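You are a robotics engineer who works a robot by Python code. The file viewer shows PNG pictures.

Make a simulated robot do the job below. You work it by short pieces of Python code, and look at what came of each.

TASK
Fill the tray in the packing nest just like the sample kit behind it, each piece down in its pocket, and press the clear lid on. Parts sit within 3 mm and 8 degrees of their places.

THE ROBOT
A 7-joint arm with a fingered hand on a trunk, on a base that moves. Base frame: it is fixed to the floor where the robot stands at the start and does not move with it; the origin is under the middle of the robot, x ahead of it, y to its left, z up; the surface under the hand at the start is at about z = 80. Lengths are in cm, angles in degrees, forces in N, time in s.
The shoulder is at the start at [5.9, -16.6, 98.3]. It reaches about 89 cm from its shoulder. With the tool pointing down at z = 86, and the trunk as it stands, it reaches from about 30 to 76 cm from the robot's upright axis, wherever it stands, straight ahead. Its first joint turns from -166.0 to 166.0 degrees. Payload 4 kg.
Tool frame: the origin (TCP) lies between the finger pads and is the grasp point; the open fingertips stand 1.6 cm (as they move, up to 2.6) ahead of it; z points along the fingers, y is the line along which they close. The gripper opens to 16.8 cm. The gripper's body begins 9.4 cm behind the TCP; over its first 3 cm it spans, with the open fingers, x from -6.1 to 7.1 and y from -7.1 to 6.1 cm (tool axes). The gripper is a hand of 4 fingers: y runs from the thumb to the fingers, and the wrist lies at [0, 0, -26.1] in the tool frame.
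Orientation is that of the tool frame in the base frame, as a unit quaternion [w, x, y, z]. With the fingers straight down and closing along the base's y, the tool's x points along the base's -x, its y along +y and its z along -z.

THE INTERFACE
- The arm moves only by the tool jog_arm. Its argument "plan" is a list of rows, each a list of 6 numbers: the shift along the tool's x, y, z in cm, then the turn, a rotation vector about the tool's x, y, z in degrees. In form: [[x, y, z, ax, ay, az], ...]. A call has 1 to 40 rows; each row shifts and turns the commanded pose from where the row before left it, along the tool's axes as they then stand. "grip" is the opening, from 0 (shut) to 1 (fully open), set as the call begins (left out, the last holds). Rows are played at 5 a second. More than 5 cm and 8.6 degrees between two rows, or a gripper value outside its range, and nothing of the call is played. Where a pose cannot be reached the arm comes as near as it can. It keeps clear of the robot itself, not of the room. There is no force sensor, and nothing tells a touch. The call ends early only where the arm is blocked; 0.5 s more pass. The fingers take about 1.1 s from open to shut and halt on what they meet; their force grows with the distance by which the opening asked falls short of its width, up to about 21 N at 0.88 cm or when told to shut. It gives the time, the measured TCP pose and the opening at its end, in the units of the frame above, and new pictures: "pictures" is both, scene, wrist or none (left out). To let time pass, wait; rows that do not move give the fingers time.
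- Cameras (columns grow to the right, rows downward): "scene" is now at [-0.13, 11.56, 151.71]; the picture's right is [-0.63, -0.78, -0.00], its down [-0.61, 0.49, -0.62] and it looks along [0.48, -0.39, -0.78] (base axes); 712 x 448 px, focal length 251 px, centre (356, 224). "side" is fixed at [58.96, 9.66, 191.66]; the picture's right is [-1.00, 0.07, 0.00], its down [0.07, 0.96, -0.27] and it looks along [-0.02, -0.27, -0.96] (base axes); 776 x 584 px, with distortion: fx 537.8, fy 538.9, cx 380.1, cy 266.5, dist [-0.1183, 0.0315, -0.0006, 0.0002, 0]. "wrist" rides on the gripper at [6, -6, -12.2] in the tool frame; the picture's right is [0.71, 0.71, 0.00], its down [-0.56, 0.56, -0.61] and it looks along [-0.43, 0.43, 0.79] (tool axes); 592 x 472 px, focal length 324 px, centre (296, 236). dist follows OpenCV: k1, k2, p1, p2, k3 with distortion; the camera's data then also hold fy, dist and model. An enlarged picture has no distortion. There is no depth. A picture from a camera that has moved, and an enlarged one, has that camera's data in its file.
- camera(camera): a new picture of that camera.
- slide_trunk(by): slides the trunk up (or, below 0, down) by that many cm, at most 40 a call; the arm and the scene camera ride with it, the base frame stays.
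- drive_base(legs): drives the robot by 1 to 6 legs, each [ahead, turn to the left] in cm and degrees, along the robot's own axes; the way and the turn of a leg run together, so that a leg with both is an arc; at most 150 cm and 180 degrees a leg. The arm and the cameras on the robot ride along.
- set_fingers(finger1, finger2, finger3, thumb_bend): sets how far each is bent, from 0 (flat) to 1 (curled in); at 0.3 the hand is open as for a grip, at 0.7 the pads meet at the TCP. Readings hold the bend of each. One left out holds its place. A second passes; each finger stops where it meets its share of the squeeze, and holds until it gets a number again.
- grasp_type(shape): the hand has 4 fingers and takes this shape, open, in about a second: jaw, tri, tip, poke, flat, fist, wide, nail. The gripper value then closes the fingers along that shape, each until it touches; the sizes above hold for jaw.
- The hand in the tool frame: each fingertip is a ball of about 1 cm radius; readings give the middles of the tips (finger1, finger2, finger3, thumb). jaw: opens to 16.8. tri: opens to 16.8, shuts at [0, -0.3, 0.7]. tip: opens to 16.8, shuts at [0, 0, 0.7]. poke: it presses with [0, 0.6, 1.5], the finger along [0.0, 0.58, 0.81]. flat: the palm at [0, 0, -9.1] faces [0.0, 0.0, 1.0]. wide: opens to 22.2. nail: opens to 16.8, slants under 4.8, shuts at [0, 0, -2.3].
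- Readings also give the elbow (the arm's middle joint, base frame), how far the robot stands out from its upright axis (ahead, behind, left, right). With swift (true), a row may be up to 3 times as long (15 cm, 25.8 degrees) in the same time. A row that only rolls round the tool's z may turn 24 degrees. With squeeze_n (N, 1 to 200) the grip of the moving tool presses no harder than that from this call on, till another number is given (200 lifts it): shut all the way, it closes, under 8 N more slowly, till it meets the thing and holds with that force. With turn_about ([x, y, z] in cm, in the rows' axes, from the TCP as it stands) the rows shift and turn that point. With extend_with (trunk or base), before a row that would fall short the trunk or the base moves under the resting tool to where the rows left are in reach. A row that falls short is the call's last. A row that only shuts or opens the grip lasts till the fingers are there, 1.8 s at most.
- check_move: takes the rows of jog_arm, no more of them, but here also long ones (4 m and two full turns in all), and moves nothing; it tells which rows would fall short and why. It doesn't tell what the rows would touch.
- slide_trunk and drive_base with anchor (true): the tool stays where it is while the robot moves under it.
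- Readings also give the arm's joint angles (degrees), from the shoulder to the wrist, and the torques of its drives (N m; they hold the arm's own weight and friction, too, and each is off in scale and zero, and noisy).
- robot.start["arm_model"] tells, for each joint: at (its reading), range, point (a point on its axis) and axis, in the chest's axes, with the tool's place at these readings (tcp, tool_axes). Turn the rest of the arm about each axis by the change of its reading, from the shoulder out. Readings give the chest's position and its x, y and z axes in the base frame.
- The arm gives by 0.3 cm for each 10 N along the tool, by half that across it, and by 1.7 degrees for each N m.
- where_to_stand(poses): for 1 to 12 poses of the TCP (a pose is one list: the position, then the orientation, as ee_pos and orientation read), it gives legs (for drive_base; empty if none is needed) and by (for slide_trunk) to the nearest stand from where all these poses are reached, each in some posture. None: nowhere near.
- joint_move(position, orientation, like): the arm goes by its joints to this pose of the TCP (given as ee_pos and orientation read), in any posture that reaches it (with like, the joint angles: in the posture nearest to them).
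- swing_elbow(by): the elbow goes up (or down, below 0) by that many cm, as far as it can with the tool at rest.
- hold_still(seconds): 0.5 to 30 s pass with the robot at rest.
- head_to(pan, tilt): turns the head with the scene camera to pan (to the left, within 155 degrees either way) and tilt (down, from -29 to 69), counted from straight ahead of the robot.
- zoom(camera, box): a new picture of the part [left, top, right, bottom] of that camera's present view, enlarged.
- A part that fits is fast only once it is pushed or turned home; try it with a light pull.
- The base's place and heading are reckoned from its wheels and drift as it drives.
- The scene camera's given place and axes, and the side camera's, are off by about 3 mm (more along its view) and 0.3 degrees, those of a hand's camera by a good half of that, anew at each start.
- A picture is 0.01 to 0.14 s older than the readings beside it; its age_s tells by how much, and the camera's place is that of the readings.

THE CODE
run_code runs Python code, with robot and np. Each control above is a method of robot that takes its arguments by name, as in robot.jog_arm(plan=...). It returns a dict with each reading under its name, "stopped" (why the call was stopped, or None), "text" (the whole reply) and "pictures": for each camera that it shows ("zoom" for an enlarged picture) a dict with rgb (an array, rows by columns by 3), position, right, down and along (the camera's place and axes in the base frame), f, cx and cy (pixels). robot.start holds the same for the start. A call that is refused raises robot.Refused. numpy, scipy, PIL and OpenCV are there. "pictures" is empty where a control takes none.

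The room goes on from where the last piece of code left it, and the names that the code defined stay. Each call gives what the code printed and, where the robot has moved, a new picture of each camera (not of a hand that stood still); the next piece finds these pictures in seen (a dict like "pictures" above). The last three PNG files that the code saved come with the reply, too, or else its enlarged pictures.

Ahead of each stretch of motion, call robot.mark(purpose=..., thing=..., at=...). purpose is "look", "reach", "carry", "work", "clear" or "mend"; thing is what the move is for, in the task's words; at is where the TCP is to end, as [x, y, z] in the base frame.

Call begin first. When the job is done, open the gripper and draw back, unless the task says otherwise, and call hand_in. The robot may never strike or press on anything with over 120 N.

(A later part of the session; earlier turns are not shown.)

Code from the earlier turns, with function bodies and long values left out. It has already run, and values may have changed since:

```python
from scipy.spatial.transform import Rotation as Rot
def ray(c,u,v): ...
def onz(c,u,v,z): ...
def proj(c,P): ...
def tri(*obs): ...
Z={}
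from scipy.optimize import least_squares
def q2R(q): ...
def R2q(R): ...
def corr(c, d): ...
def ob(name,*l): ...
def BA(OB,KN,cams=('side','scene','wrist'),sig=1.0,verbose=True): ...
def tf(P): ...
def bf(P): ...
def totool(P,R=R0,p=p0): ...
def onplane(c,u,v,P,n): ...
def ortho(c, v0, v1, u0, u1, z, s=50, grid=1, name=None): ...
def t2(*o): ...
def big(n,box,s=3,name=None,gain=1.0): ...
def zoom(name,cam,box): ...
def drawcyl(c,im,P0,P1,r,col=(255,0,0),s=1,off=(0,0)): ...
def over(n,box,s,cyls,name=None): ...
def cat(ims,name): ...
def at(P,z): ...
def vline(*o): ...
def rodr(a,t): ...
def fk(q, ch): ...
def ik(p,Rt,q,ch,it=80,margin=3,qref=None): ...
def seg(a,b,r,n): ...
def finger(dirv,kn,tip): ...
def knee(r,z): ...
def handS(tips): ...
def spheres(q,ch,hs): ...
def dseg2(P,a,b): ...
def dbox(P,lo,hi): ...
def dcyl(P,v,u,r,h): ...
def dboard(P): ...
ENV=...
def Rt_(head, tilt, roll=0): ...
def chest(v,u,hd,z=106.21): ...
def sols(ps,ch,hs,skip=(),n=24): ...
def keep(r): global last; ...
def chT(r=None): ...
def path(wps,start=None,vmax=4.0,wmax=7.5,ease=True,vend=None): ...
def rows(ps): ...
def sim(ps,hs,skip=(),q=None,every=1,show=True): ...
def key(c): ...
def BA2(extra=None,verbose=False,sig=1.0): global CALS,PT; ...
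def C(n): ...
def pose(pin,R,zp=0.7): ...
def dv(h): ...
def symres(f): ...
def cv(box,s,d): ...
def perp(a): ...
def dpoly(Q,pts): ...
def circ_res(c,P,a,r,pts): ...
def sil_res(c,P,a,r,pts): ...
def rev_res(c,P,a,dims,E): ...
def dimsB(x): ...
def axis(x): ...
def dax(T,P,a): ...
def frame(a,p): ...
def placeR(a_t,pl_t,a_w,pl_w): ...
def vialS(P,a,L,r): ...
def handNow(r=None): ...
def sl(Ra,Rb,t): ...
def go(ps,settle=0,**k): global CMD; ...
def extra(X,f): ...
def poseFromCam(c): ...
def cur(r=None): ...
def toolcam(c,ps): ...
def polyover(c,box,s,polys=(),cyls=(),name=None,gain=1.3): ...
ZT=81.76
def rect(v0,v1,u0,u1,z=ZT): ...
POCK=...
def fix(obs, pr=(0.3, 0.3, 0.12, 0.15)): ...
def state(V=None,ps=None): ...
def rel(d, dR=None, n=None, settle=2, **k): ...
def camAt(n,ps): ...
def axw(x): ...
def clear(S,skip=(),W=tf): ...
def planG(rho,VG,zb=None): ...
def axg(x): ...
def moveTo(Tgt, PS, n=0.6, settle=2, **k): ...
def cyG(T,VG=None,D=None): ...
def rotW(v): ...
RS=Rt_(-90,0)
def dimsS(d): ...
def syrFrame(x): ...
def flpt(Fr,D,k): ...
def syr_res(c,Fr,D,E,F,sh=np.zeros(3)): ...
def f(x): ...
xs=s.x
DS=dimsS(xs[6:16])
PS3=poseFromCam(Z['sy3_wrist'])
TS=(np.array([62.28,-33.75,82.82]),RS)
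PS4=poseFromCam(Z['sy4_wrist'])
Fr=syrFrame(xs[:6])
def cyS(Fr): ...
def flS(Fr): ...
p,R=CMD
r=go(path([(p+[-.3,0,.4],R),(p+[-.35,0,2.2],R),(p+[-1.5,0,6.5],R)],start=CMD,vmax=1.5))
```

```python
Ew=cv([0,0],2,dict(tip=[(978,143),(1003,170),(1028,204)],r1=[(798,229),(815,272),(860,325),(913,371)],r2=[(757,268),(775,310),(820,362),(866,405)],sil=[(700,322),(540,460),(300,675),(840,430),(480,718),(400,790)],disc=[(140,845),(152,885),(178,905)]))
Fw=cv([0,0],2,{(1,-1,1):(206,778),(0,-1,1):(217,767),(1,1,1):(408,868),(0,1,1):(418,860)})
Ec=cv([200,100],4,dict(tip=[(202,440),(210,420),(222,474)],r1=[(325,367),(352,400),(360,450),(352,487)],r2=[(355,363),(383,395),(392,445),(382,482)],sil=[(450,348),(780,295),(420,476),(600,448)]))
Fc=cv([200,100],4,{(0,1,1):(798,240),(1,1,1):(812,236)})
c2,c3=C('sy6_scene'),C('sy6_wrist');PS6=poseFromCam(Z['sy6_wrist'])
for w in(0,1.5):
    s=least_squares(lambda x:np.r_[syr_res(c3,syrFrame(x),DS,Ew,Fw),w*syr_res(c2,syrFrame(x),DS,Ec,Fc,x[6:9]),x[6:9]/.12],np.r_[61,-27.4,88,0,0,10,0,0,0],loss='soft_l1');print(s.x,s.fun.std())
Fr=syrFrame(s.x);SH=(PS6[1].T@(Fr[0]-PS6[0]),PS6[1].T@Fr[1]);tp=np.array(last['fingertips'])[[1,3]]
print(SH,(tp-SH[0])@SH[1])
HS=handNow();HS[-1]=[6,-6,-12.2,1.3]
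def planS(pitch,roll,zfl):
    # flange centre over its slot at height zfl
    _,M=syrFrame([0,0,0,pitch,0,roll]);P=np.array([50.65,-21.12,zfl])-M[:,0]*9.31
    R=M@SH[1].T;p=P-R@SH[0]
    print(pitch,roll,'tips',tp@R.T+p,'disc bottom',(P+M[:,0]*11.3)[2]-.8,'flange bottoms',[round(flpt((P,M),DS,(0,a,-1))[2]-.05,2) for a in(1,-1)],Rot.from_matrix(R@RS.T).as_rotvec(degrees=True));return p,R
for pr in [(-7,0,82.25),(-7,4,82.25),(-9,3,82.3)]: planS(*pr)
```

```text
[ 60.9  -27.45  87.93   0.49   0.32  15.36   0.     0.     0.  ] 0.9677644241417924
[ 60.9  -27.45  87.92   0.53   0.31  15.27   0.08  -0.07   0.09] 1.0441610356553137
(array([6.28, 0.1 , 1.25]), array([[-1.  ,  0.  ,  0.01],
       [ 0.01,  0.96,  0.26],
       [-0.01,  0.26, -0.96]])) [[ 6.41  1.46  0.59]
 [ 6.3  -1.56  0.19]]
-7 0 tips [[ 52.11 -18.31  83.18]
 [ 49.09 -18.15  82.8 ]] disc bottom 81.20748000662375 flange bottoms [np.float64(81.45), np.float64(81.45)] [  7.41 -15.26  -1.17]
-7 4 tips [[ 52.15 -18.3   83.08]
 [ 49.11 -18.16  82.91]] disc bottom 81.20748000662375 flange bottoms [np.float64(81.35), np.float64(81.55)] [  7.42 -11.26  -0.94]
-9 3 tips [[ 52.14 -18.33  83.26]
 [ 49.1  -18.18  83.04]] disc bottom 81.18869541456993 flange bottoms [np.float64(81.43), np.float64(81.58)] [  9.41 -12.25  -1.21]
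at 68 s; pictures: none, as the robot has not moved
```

```python
ENV.pop('syr');TP=planS(-8,3,82.33);off=np.array([.25,-.33,.1]);dRc=CMD[1]@PS6[1].T
HSV=np.vstack([HS,np.array(seg(SH[0],SH[0]+SH[1][:,0]*11.4,.9,10)),[np.r_[SH[0]+SH[1][:,0]*9.3,1.7]]])
p,R=CMD
W=[(np.array([56.5,-31,91.5]),sl(R,TP[1],.25)),(np.array([51.5,-22,89.5]),sl(R,TP[1],.8)),(TP[0]+off+[0,0,2.0],TP[1])]
ps=path(W,start=CMD,vmax=3.2,wmax=6);q=sim(ps,HSV,every=1)
t=robot.check_move(plan=rows(ps))['text'];print(t)
if 'every row' in t:
    r=go(ps,settle=2);print(r['fingertips'])
    z=zoom('sy7_wrist','wrist',[190,80,440,280]);z=zoom('sy7b_wrist','wrist',[170,0,470,240]);z=zoom('sy7_scene','scene',[378,245,498,320]);z=zoom('sy7_side','side',[405,150,535,265])
    PS7=poseFromCam(Z['sy7_wrist']);Fr=(PS7[0]+PS7[1]@SH[0],PS7[1]@SH[1])
    polyover(C('sy7_wrist'),[0,0,592,472],2,POCK+flS(Fr),cyS(Fr),'o1.png');polyover(C('sy7b_wrist'),[0,0,592,472],2,POCK,[],'o2.png')
    cat([polyover(C('sy7_scene'),[200,90,500,260],3,POCK+flS(Fr),cyS(Fr)),polyover(C('sy7_side'),[210,100,400,390],3,POCK+flS(Fr),cyS(Fr))],'o3.png')
```

```text
-8 3 tips [[ 52.14 -18.32  83.24]
 [ 49.1  -18.17  83.01]] disc bottom 81.25304552908946 flange bottoms [np.float64(81.46), np.float64(81.61)] [  8.41 -12.26  -1.11]
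0 [ 61.08 -34.15  89.37] True [ 71. -65.  32.  88.  -0.  60. -18.] (8.85, 'wallR') [(3.45, 'board'), (3.62, 'or1')]
1 [ 60.06 -33.63  90.01] True [ 73. -67.  30.  90.  -2.  59. -17.] (9.18, 'wallR') [(3.04, 'or1'), (3.31, 'board')]
2 [ 57.83 -32.2   91.19] True [ 76. -71.  24.  96.  -4.  58. -15.] (10.14, 'wallR') [(2.77, 'or1'), (4.03, 'board')]
3 [ 55.8  -30.17  91.47] True [ 80. -75.  20. 102.  -7.  55. -12.] (11.6, 'wallR') [(3.09, 'or1'), (5.28, 'board')]
4 [ 54.19 -27.77  91.15] True [ 83. -79.  17. 108.  -8.  50.  -9.] (13.43, 'wallR') [(3.57, 'or1'), (6.36, 'board')]
5 [ 52.86 -25.25  90.59] True [ 85. -83.  14. 114. -10.  46.  -6.] (14.99, 'board') [(5.16, 'or1'), (6.05, 'tray')]
6 [ 51.75 -22.68  89.78] True [ 86. -87.  12. 119. -11.  41.  -3.] (15.66, 'board') [(4.89, 'tray'), (5.57, 'blueIn')]
7 [ 50.96 -20.38  88.25] True [ 87. -91.  11. 124. -11.  35.  -1.] (15.89, 'board') [(3.31, 'tray'), (3.73, 'blueIn')]
8 [ 50.62 -19.12  86.69] True [ 88. -93.  12. 127. -11.  30.   0.] (15.04, 'blueIn') [(1.73, 'tray'), (2.46, 'blueIn')]
9 [ 50.52 -18.62  85.99] True [ 88. -94.  13. 128. -11.  27.   1.] (14.31, 'blueIn') [(1.02, 'tray'), (1.99, 'blueIn')]
every row is in reach
fingertips at the last pose, as now bent (base frame): [[39.3, -34.8, 88.8], [41.0, -37.2, 85.3], [37.7, -38.6, 88.2], [38.2, -36.0, 85.0]]
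t 70.2 stopped: None pos [39.2, -36.51, 86.07] q [84.0, -90.4, 10.0, 130.8, -10.7, 27.5, 0.7] gap 2.25
at [ 50.13 -18.25  86.02] err [-0.39  0.37  0.04] [-0.26  0.12  0.24] chest z 105.76
[[2.13, 0.0, -2.71], [0.01, 2.08, 1.11], [-2.1, 0.01, -2.71], [0.04, -0.67, 0.3]]
at 70 s; pictures: scene, wrist, side, o1.png, o2.png, o3.png
```

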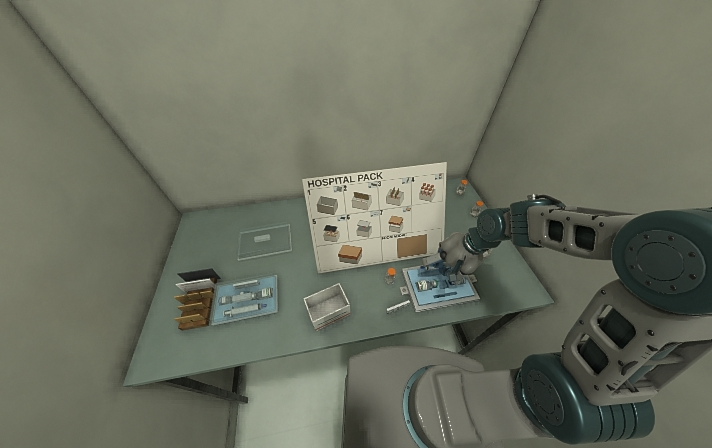

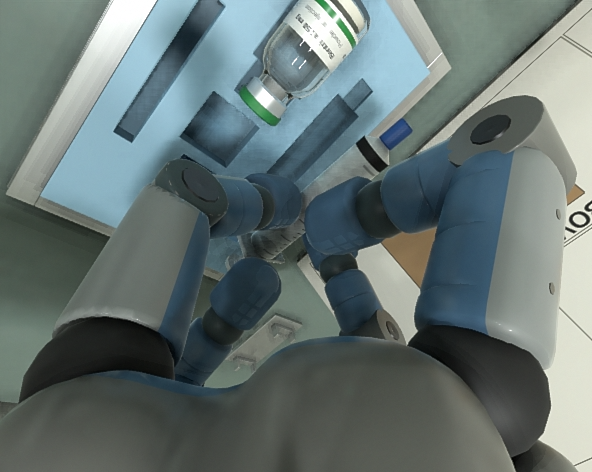

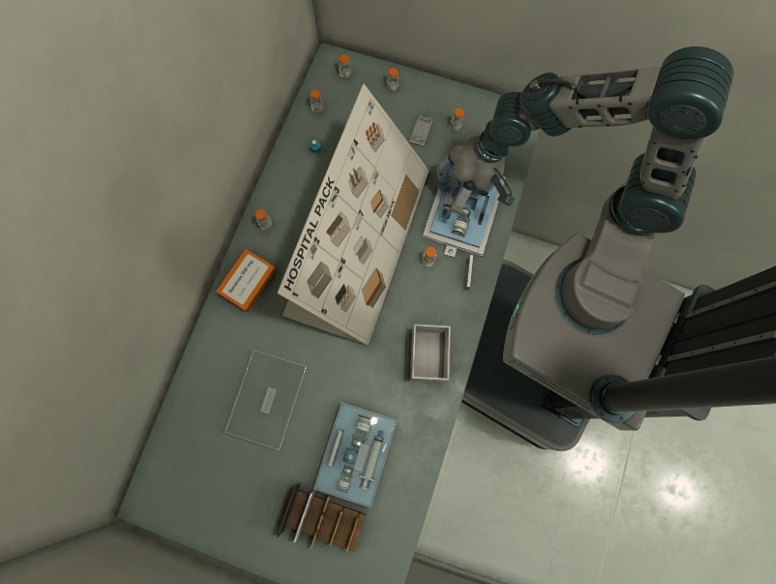

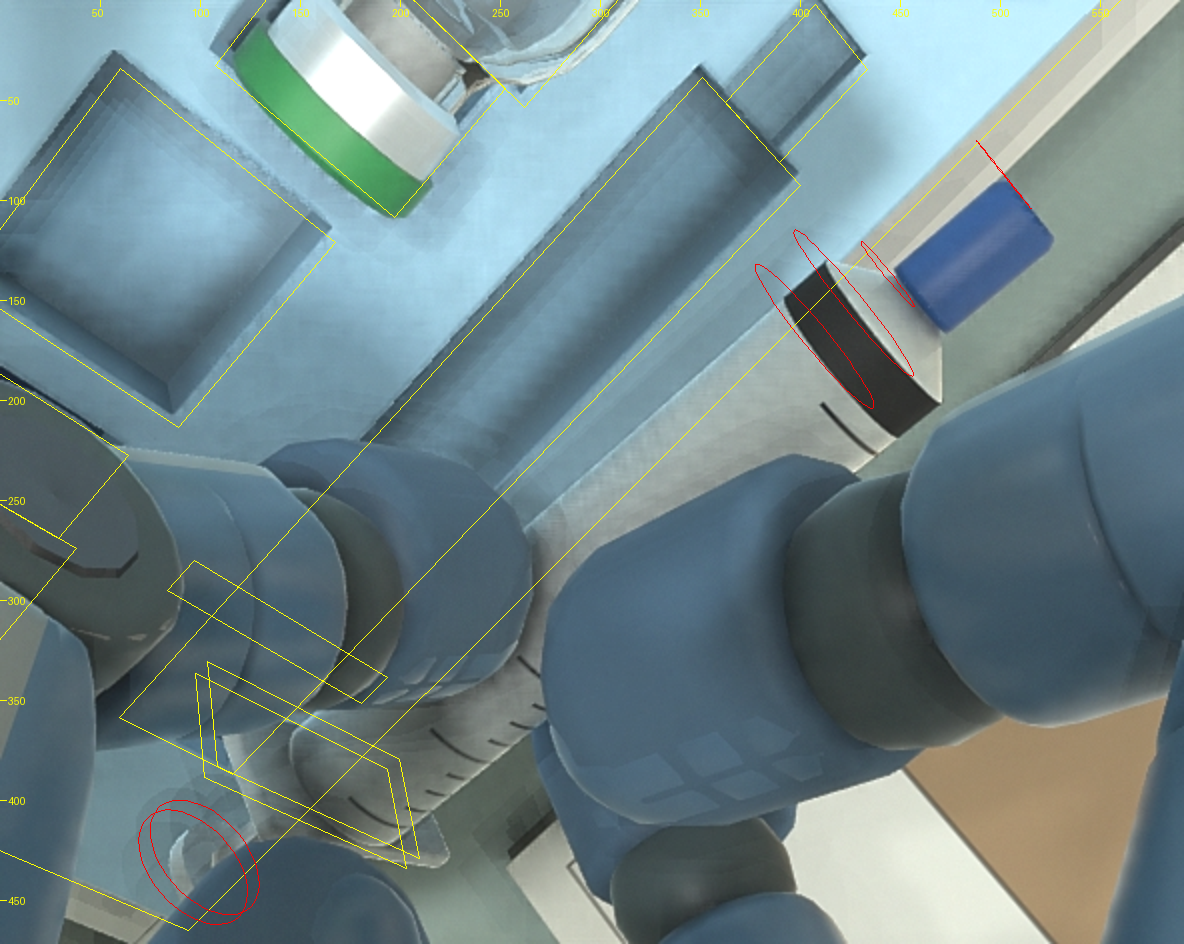

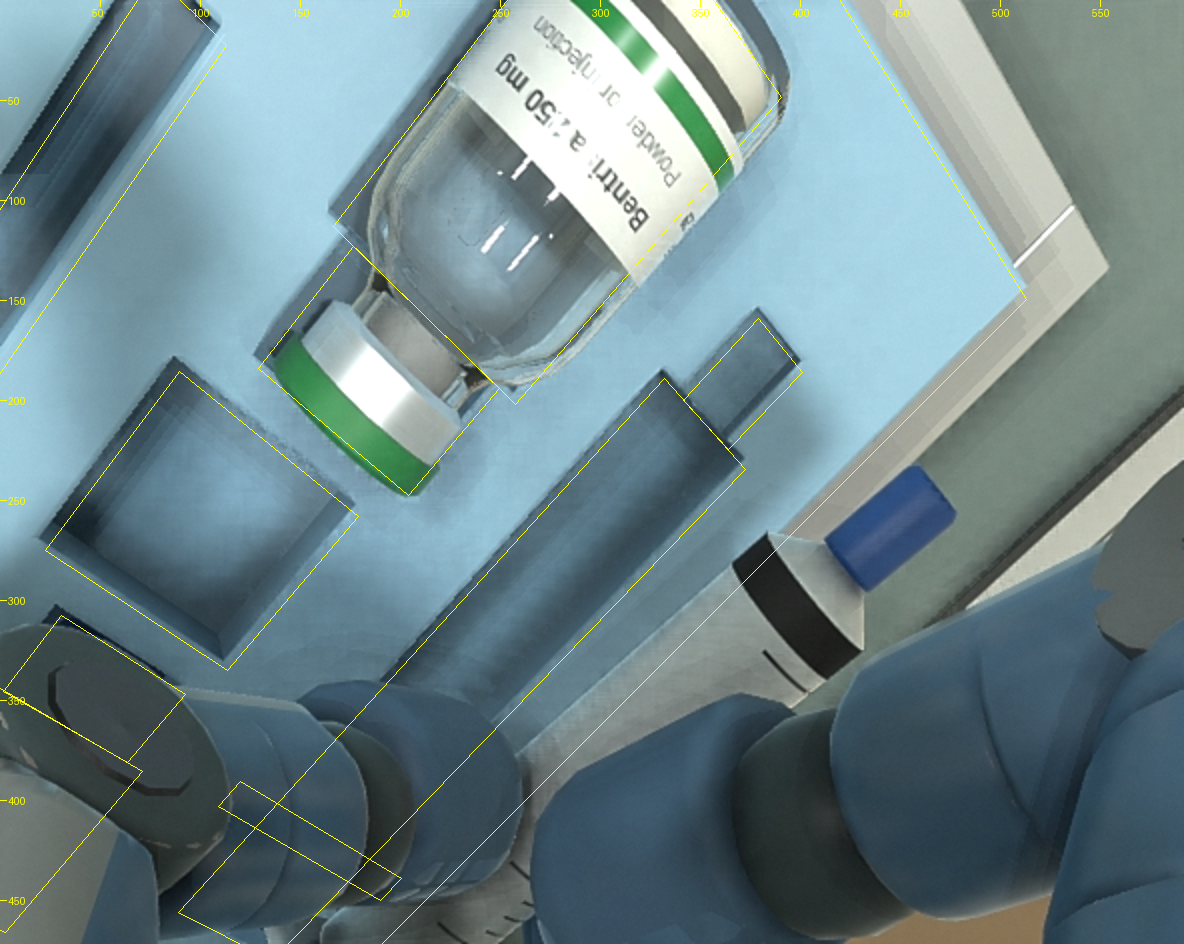

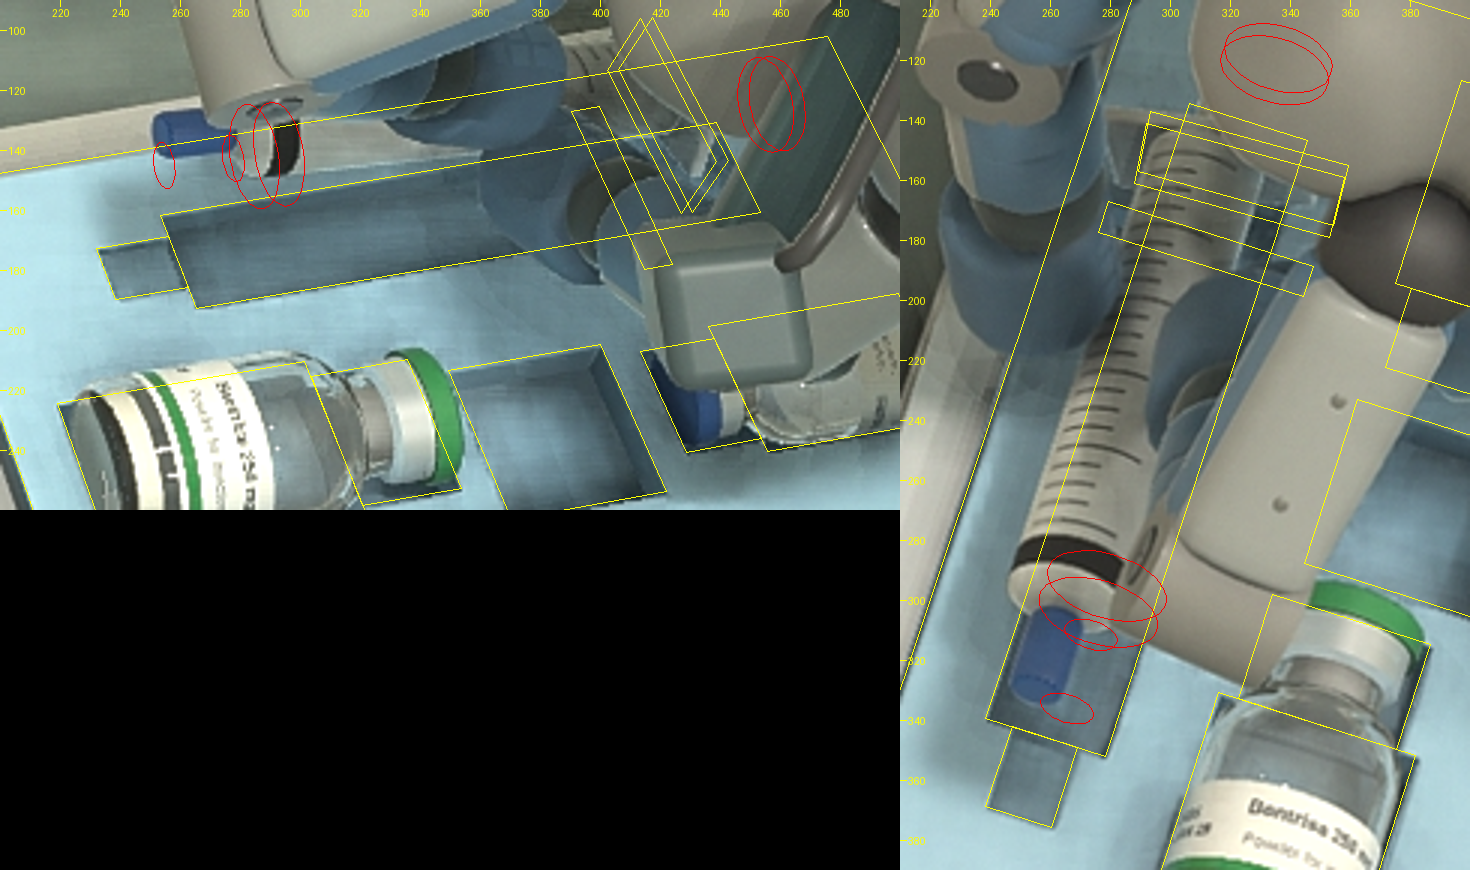

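```python
z=zoom('sy8_wrist','wrist',[190,80,440,280]);z=zoom('sy8b_wrist','wrist',[205,205,325,300])
print(np.abs(Z['sy8_wrist']['rgb'].astype(int)-Z['sy7_wrist']['rgb']).mean())
big('sy8_wrist',[0,0,592,472],2,'o1.png',1.3);big('sy8b_wrist',[0,0,592,472],2,'o2.png',1.6)
z=zoom('sy8_side','side',[405,150,535,265]);big('sy8_side',[230,110,380,350],5,'o3.png',1.5)
print(last['text'])
```

```text
0.841188778821194
clock: 70.2
ee_pos: [39.2, -36.51, 86.07]
orientation: [0.048, 0.831, 0.542, 0.119]
finger_gap: 2.25
shape: fingers
bend: [0.73, 0.63, 0.73, 0.69]
fingertips: [[2.13, 0.0, -2.71], [0.01, 2.08, 1.11], [-2.1, 0.01, -2.71], [0.04, -0.67, 0.3]]
joint angles: [84.0, -90.4, 10.0, 130.8, -10.7, 27.5, 0.7]
joint torques: [0.32, -0.29, -7.95, -6.64, -0.41, -0.25, 0.03]
elbow: [13.79, -28.68, 131.02]
joints allow a turn about the tool's z of: [170.0, -170.0]
trunk travel left (down, up): [-54.4, 4.6]
robot x, y, heading: [9.61, -7.13, -35.5]
stands out: [46.6, 26.1, 26.7, 26.7]
chest position: [9.99, -7.2, 105.76]
chest axes: [[0.8149, -0.5796, -0.0001], [0.5796, 0.8149, 0.0], [0.0, -0.0001, 1.0]]
head pan, tilt: [2.0, 50.0]
at 70 s; pictures: o1.png, o2.png, o3.png
```

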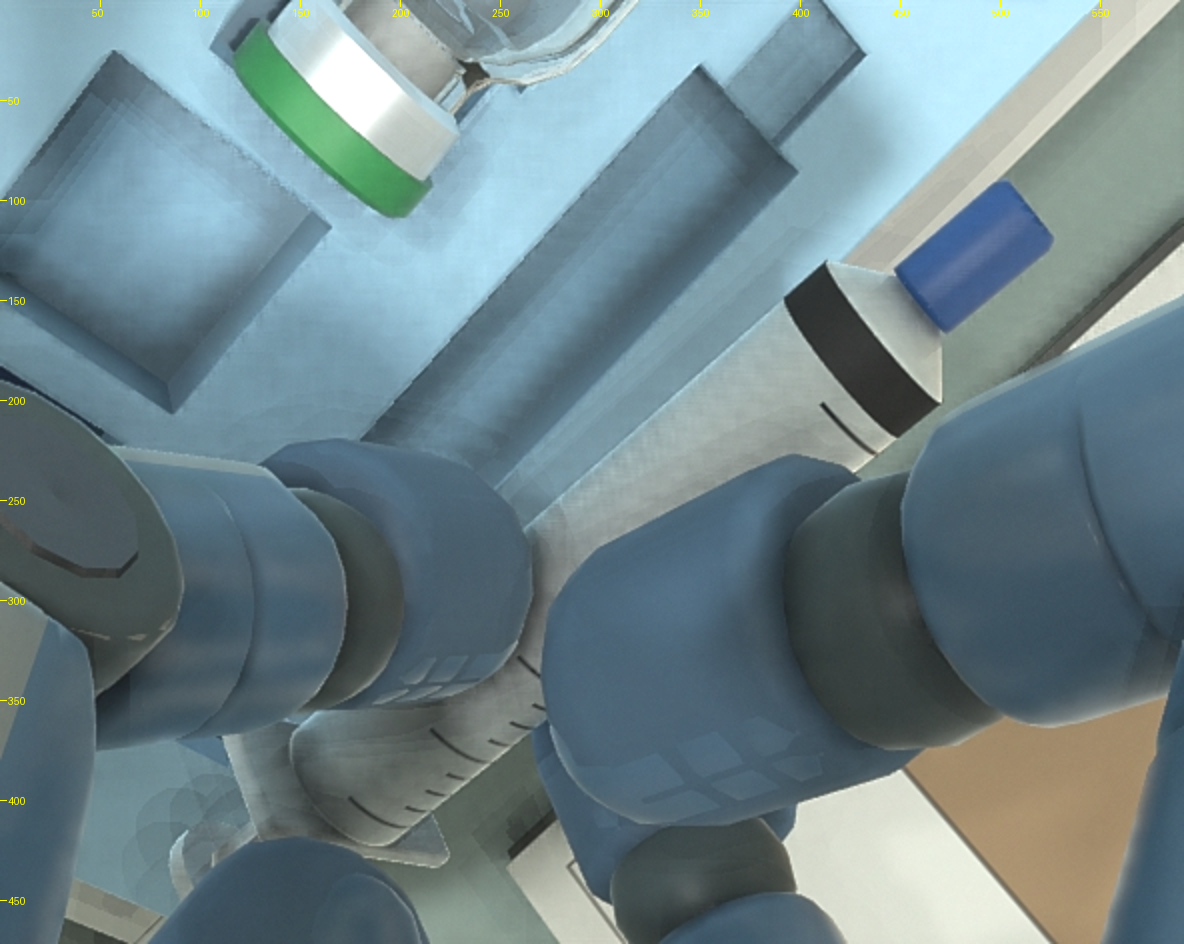

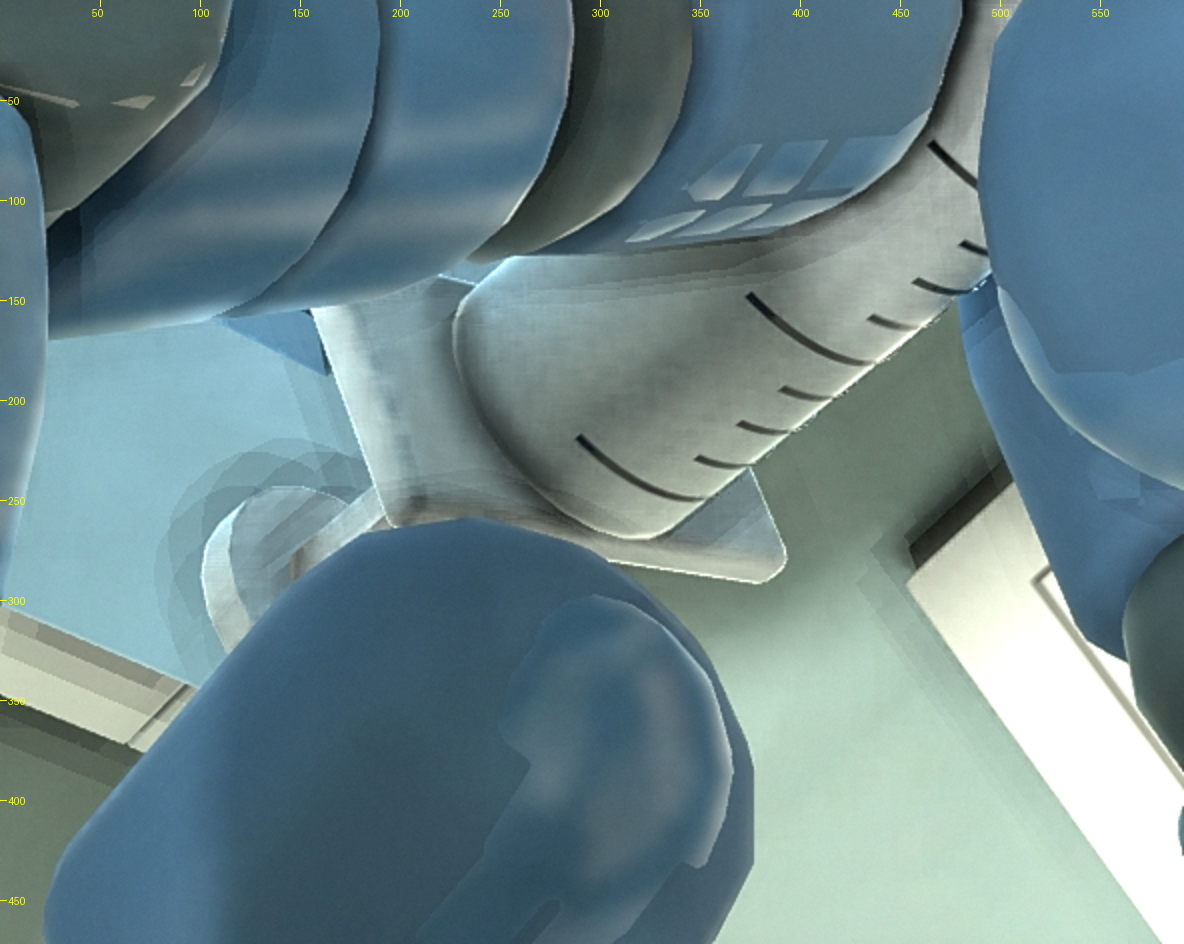

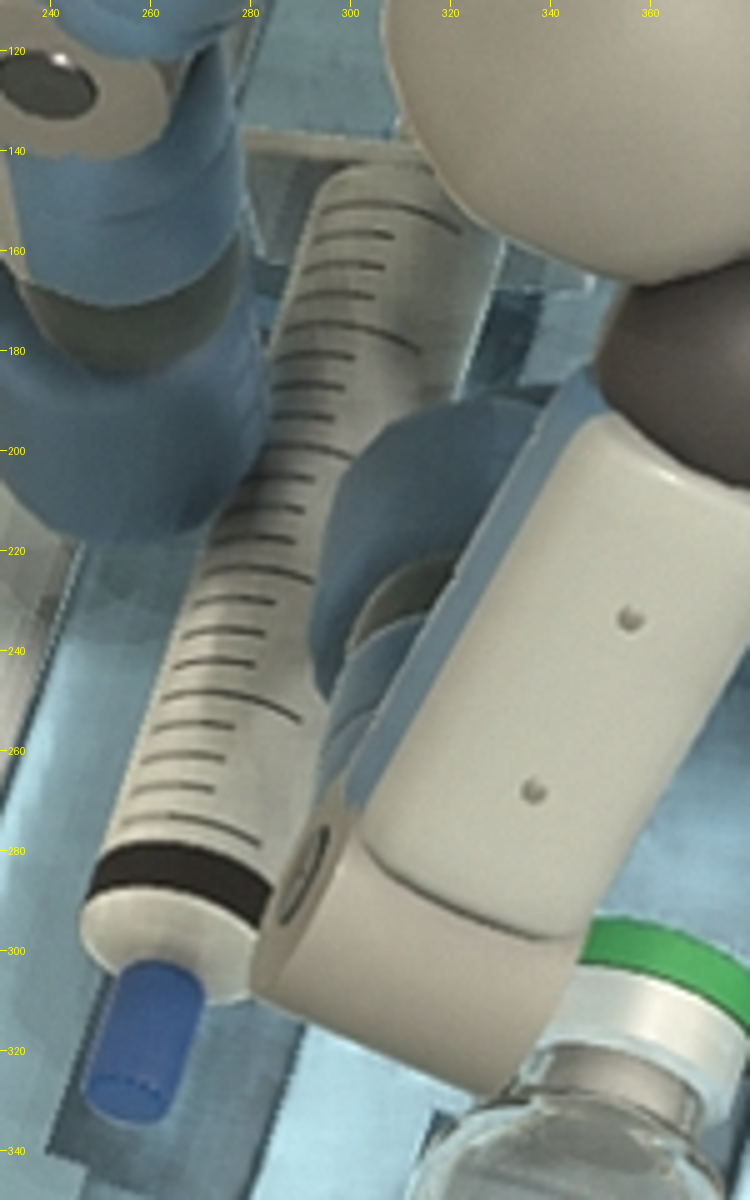

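```python
robot.mark(purpose='mend',thing='syringe',at=list(last['ee_pos']))
r=keep(robot.jog_arm(plan=[[0]*6]*3,squeeze_n=7));print(r['fingertips'],r['bend'])
z=zoom('sy9_wrist','wrist',[190,80,440,280]);big('sy9_wrist',[0,0,592,472],2,'o1.png',1.3)
```

```text
t 71.0 stopped: None pos [39.2, -36.54, 86.09] q [84.0, -90.3, 10.0, 130.7, -10.7, 27.5, 0.6] gap 2.84
[[2.13, 0.0, -2.71], [0.03, 1.62, 0.94], [-2.1, 0.01, -2.71], [-0.03, -1.5, 0.83]] [0.73, 0.66, 0.73, 0.69]
at 71 s; pictures: scene, wrist, side, o1.png
```

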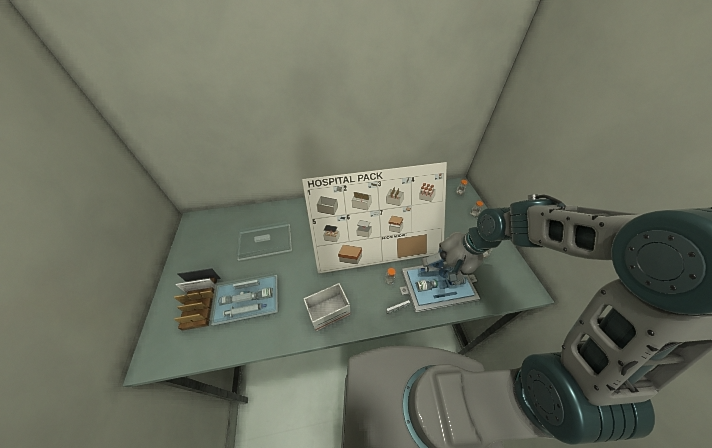

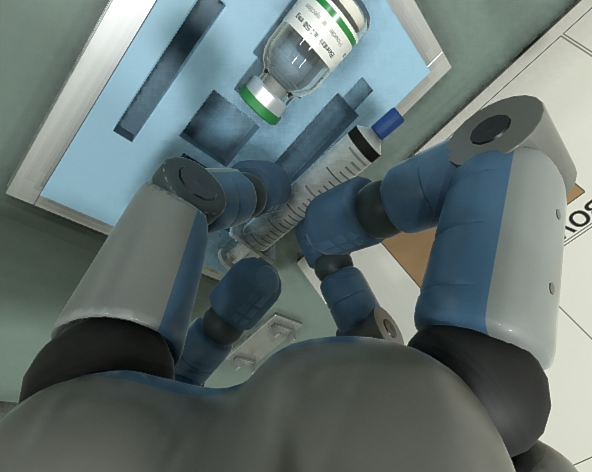

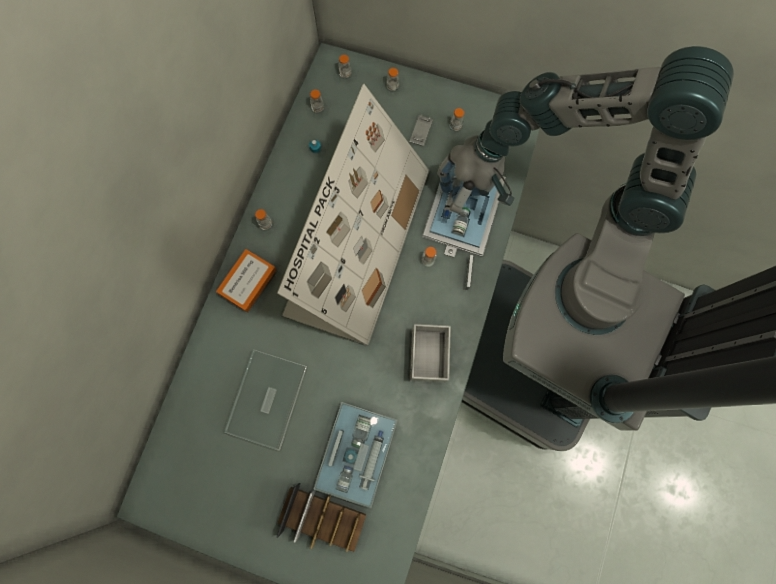

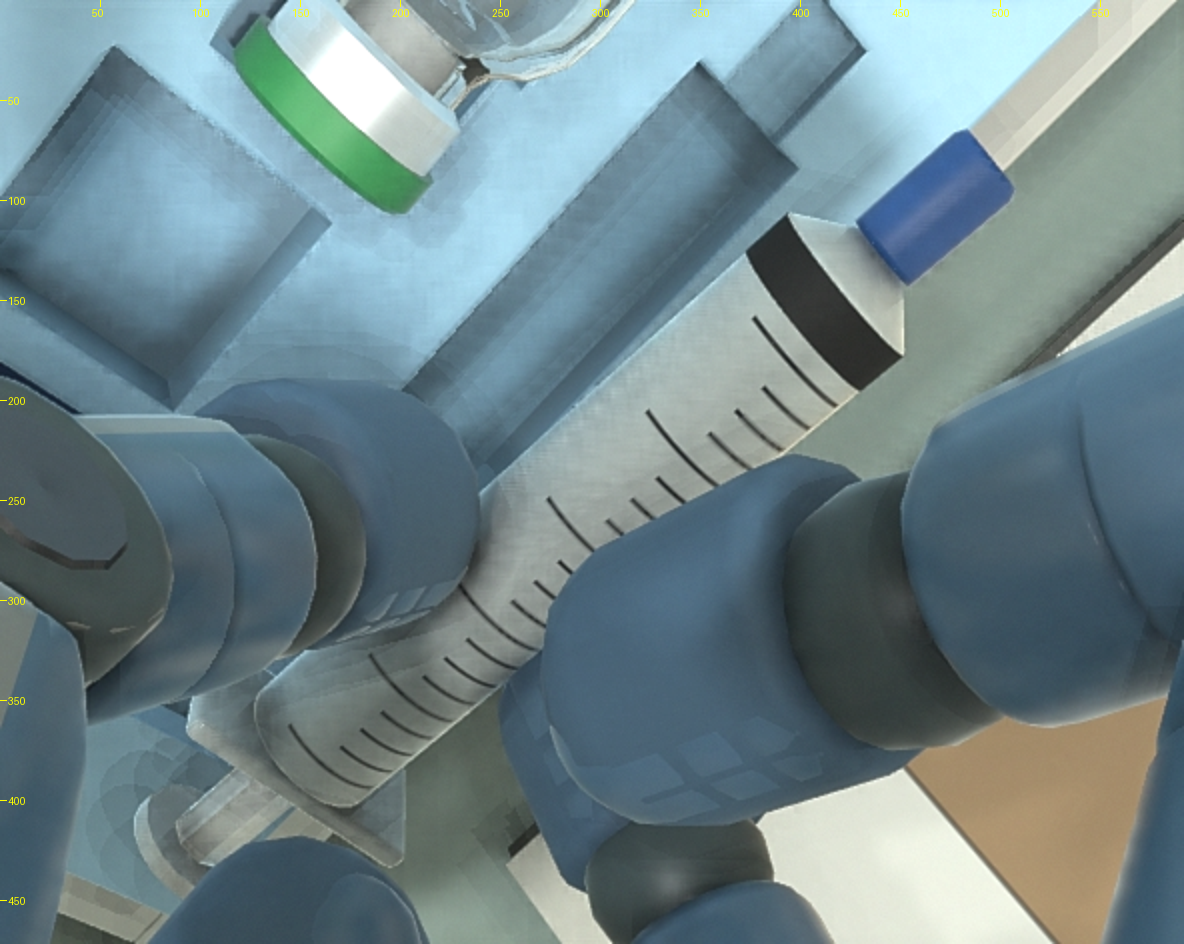

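```python
PS=fix([('sy9_wrist',(45.1,-16.8,ZT),57,23),('sy9_wrist',(47.85,-16.8,ZT),165.5,112),('sy9_wrist','pa1',87,205),('sy9_wrist',(49.74,-12.98,ZT),350,31),('sy9_wrist',(51.56,-12.98,ZT),399,84),('sy9_wrist',(51.15,-11.68,ZT),433,24.5)])
Ew=cv([0,0],2,dict(tip=[(968,129),(992,157),(1015,190)],r1=[(788,213),(805,256),(850,308),(903,355)],r2=[(747,252),(765,295),(810,347),(860,390)],sil=[(700,298),(520,457),(290,660),(820,420),(480,702),(390,780)],disc=[(135,825),(148,868),(180,897)]))
Fw=cv([0,0],2,{(1,-1,1):(189,738),(1,1,1):(392,866),(0,1,1):(403,859)})
c3=camAt('sy9_wrist',PS)
s=least_squares(lambda x:syr_res(c3,syrFrame(x),DS,Ew,Fw),[50.6,-11.9,85.6,-8,0,-10],loss='soft_l1');print(s.x,s.fun.std())
Fr=syrFrame(s.x);SH=(PS[1].T@(Fr[0]-PS[0]),PS[1].T@Fr[1]);tp=np.array(last['fingertips'])[[1,3]];print(SH,(tp-SH[0])@SH[1])
z=zoom('sy9_scene','scene',[378,245,498,320]);z=zoom('sy9_side','side',[405,150,535,265])
cat([polyover(C('sy9_scene'),[220,90,470,200],3,POCK+flS(Fr),cyS(Fr)),polyover(C('sy9_side'),[220,110,380,360],4,POCK+flS(Fr),cyS(Fr))],'o3.png')
for pr in [(-7,0,82.28),(-6,0,82.24),(-8,0,82.3)]: planS(*pr)
```

```text
fix [ 0.12 -0.08  0.04 -0.01  0.01  0.05] res [ 0.2  0.5  0.   0.1 -0.2  0.2 -0.3 -1.9  0.2  0.2  0.   0.9]
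[ 50.56 -11.94  85.59  -7.67   0.15  -7.71] 1.1430140699123155
(array([ 6.28, -0.01,  1.43]), array([[-1.  ,  0.  ,  0.01],
       [ 0.  ,  1.  ,  0.08],
       [-0.01,  0.08, -1.  ]])) [[ 6.26  1.57  0.56]
 [ 6.31 -1.55  0.42]]
-7 0 tips [[ 52.22 -18.16  83.2 ]
 [ 49.1  -18.19  83.07]] disc bottom 81.23748000662376 flange bottoms [np.float64(81.48), np.float64(81.48)] [ 7.5  -4.44 -0.44]
-6 0 tips [[ 52.22 -18.14  83.11]
 [ 49.1  -18.18  82.97]] disc bottom 81.23198835809737 flange bottoms [np.float64(81.43), np.float64(81.43)] [ 6.5  -4.44 -0.4 ]
-8 0 tips [[ 52.22 -18.18  83.28]
 [ 49.1  -18.21  83.14]] disc bottom 81.22304552908946 flange bottoms [np.float64(81.5), np.float64(81.5)] [ 8.5  -4.44 -0.48]
at 71 s; pictures: o3.png
```

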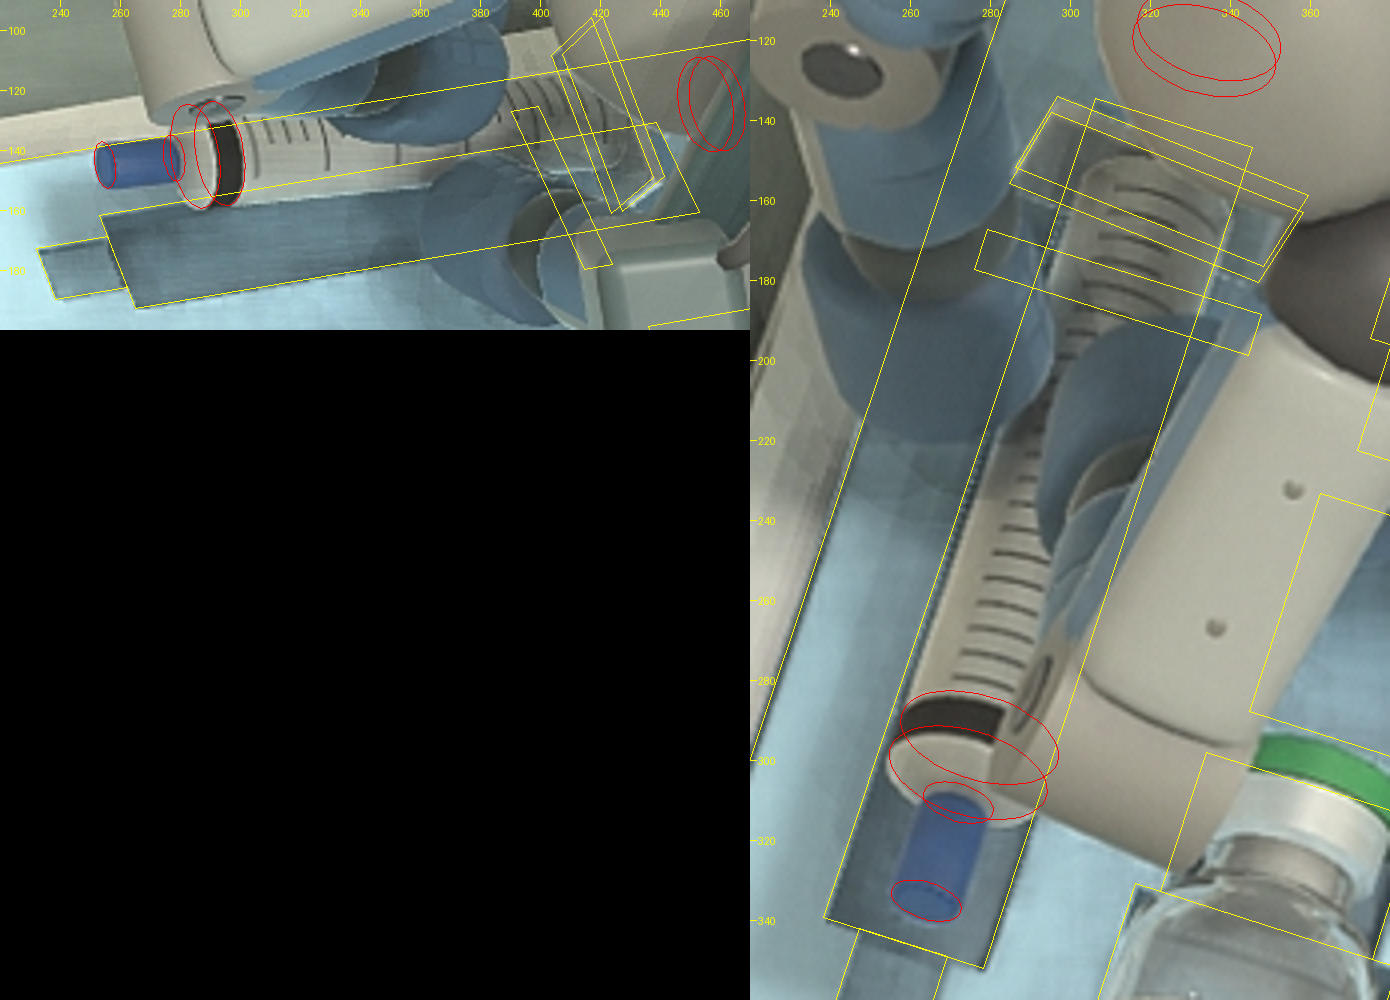

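```python
TP=planS(-5,0,82.32);TP=(TP[0]+[0,-.04,0],TP[1]);T1=(TP[0]+[0,0,.55],TP[1])
robot.mark(purpose='carry',thing='syringe',at=list(bf(TP[0]).round(1)))
r=moveTo(T1,PS,n=.5,settle=3);print(r['fingertips'])
def lookS(tag,T):
    z=zoom(tag+'_wrist','wrist',[190,60,460,280]);z=zoom(tag+'_scene','scene',[378,245,498,320]);z=zoom(tag+'_side','side',[405,150,535,265])
    Fr=(T[0]+T[1]@SH[0],T[1]@SH[1])
    polyover(camAt(tag+'_wrist',T),[0,0,592,472],2,POCK+flS(Fr),cyS(Fr),'o1.png')
    polyover(C(tag+'_scene'),[220,100,470,210],5,POCK+flS(Fr),cyS(Fr),'o2.png');polyover(C(tag+'_side'),[220,120,380,385],4,POCK+flS(Fr),cyS(Fr),'o3.png')
lookS('sy10',T1)
```

```text
-5 0 tips [[ 52.22 -18.13  83.14]
 [ 49.1  -18.17  83.  ]] disc bottom 81.34656007193216 flange bottoms [np.float64(81.51), np.float64(81.51)] [ 5.51 -4.45 -0.36]
t 72.7 stopped: None pos [39.35, -36.6, 84.4] q [78.1, -88.2, 14.9, 126.2, -7.1, 34.6, 2.5] gap 2.91
at [ 50.43 -18.16  84.46] err [-0.35  0.37  0.06] [-0.15  0.24 -0.02] chest z 105.76
[[2.13, 0.0, -2.71], [0.03, 1.62, 0.94], [-2.1, 0.01, -2.71], [0.02, -1.55, 0.89]]
at 73 s; pictures: scene, wrist, side, o1.png, o2.png, o3.png
```

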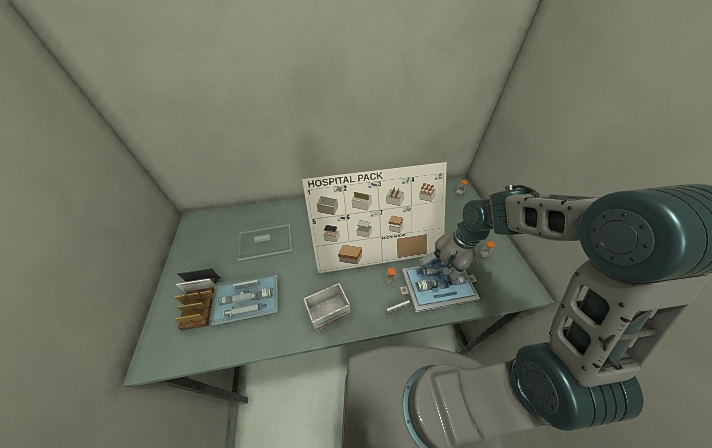

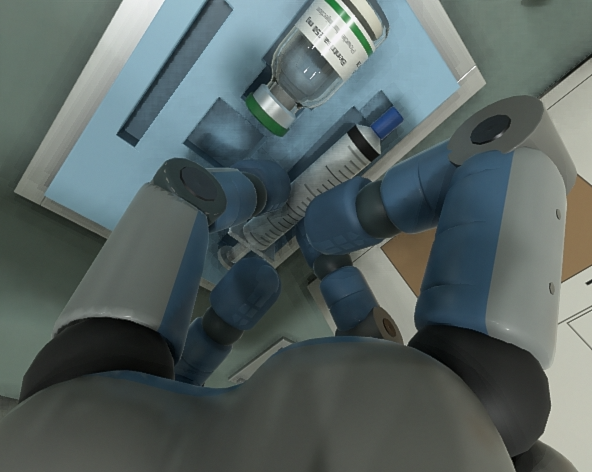

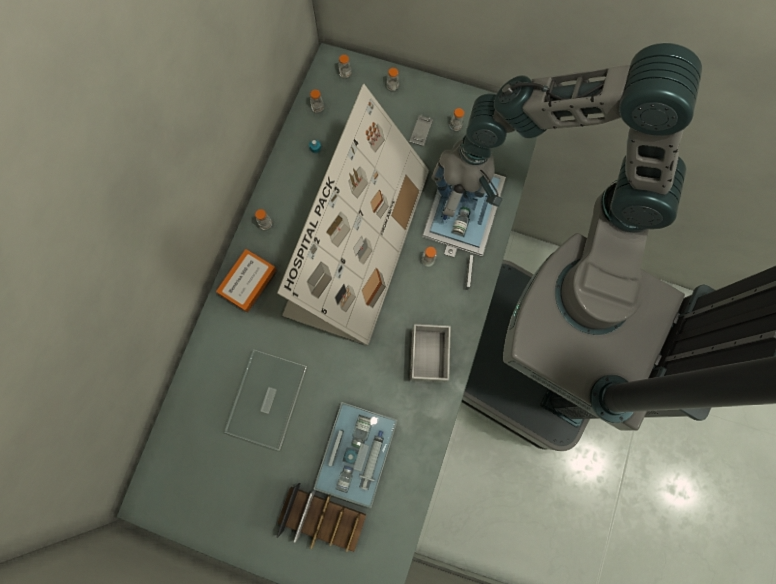

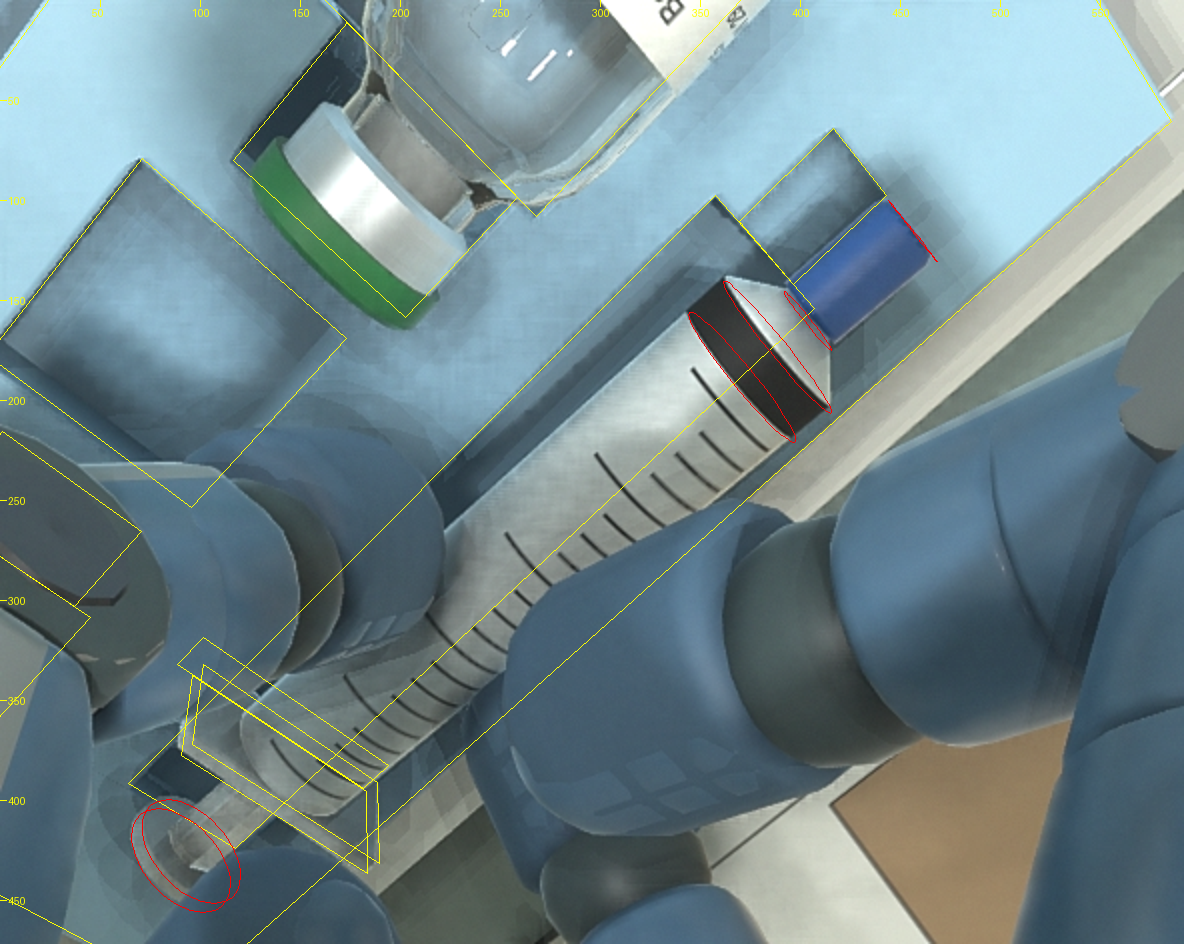

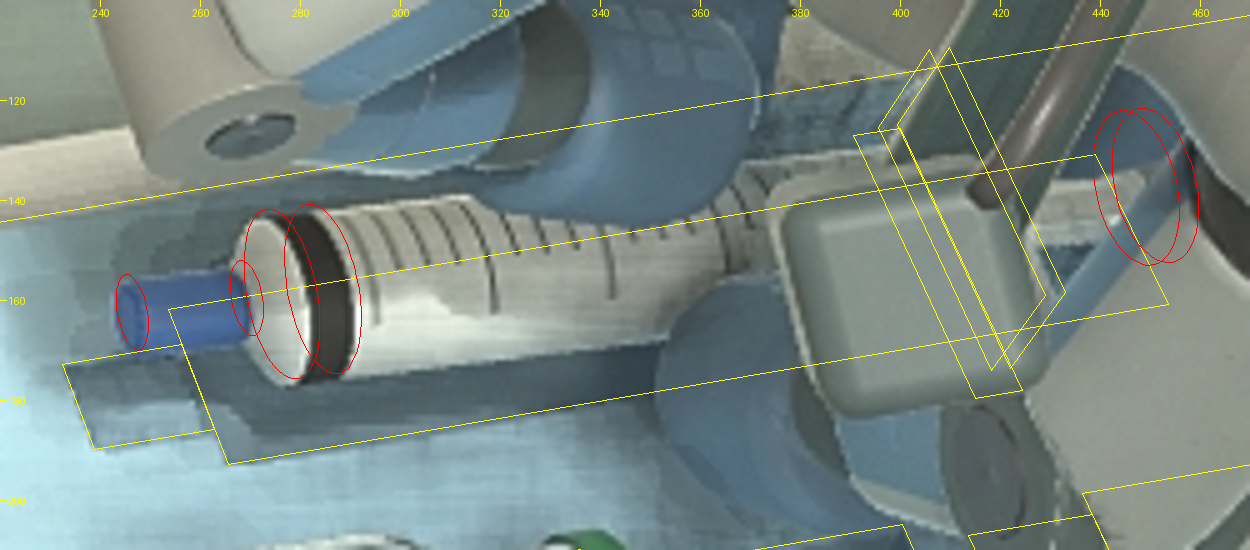

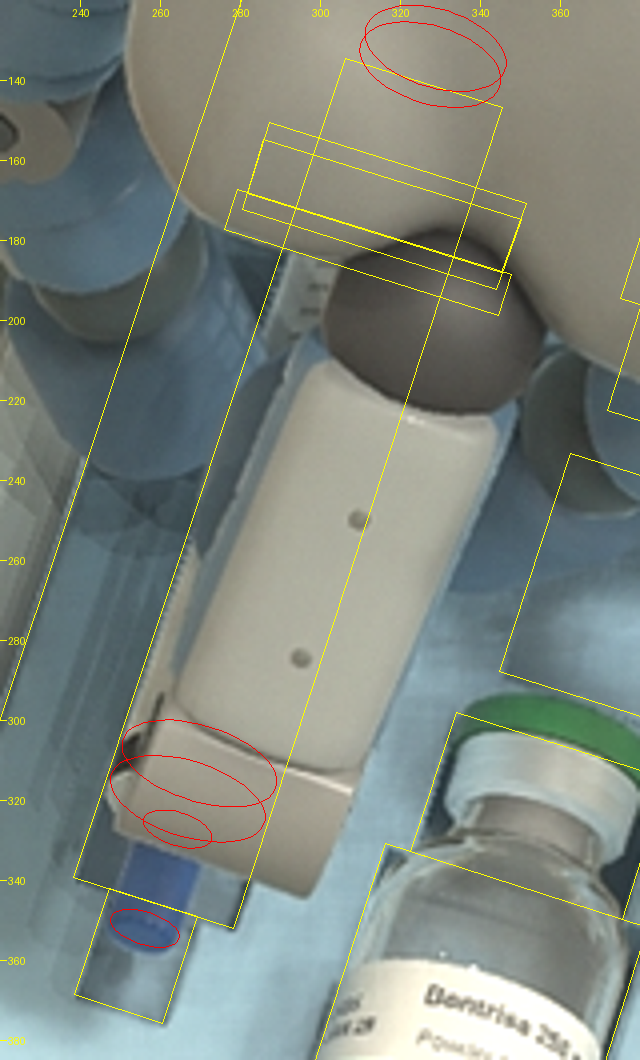

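```python
r=rel([.02,-.01,-.52],n=.22,settle=2);print(r['fingertips'])
lookS('sy11',(T1[0]+[0,0,-.52],T1[1]))
z=zoom('sy11b_wrist','wrist',[205,195,325,290]);polyover(camAt('sy11b_wrist',(T1[0]+[0,0,-.52],T1[1])),[0,0,592,472],2,POCK,[],'o3.png')
```

```text
t 74.1 stopped: None pos [39.41, -36.59, 83.86] q [77.8, -88.0, 15.9, 126.2, -7.0, 33.6, 2.4] gap 2.78
at [ 50.5  -18.27  83.87] err [-0.29  0.27 -0.01] [-0.16  0.3  -0.02] chest z 105.76
[[2.13, 0.0, -2.71], [0.03, 1.62, 0.94], [-2.1, 0.01, -2.71], [0.08, -1.32, 0.82]]
at 74 s; pictures: scene, wrist, side, o1.png, o2.png, o3.png
```

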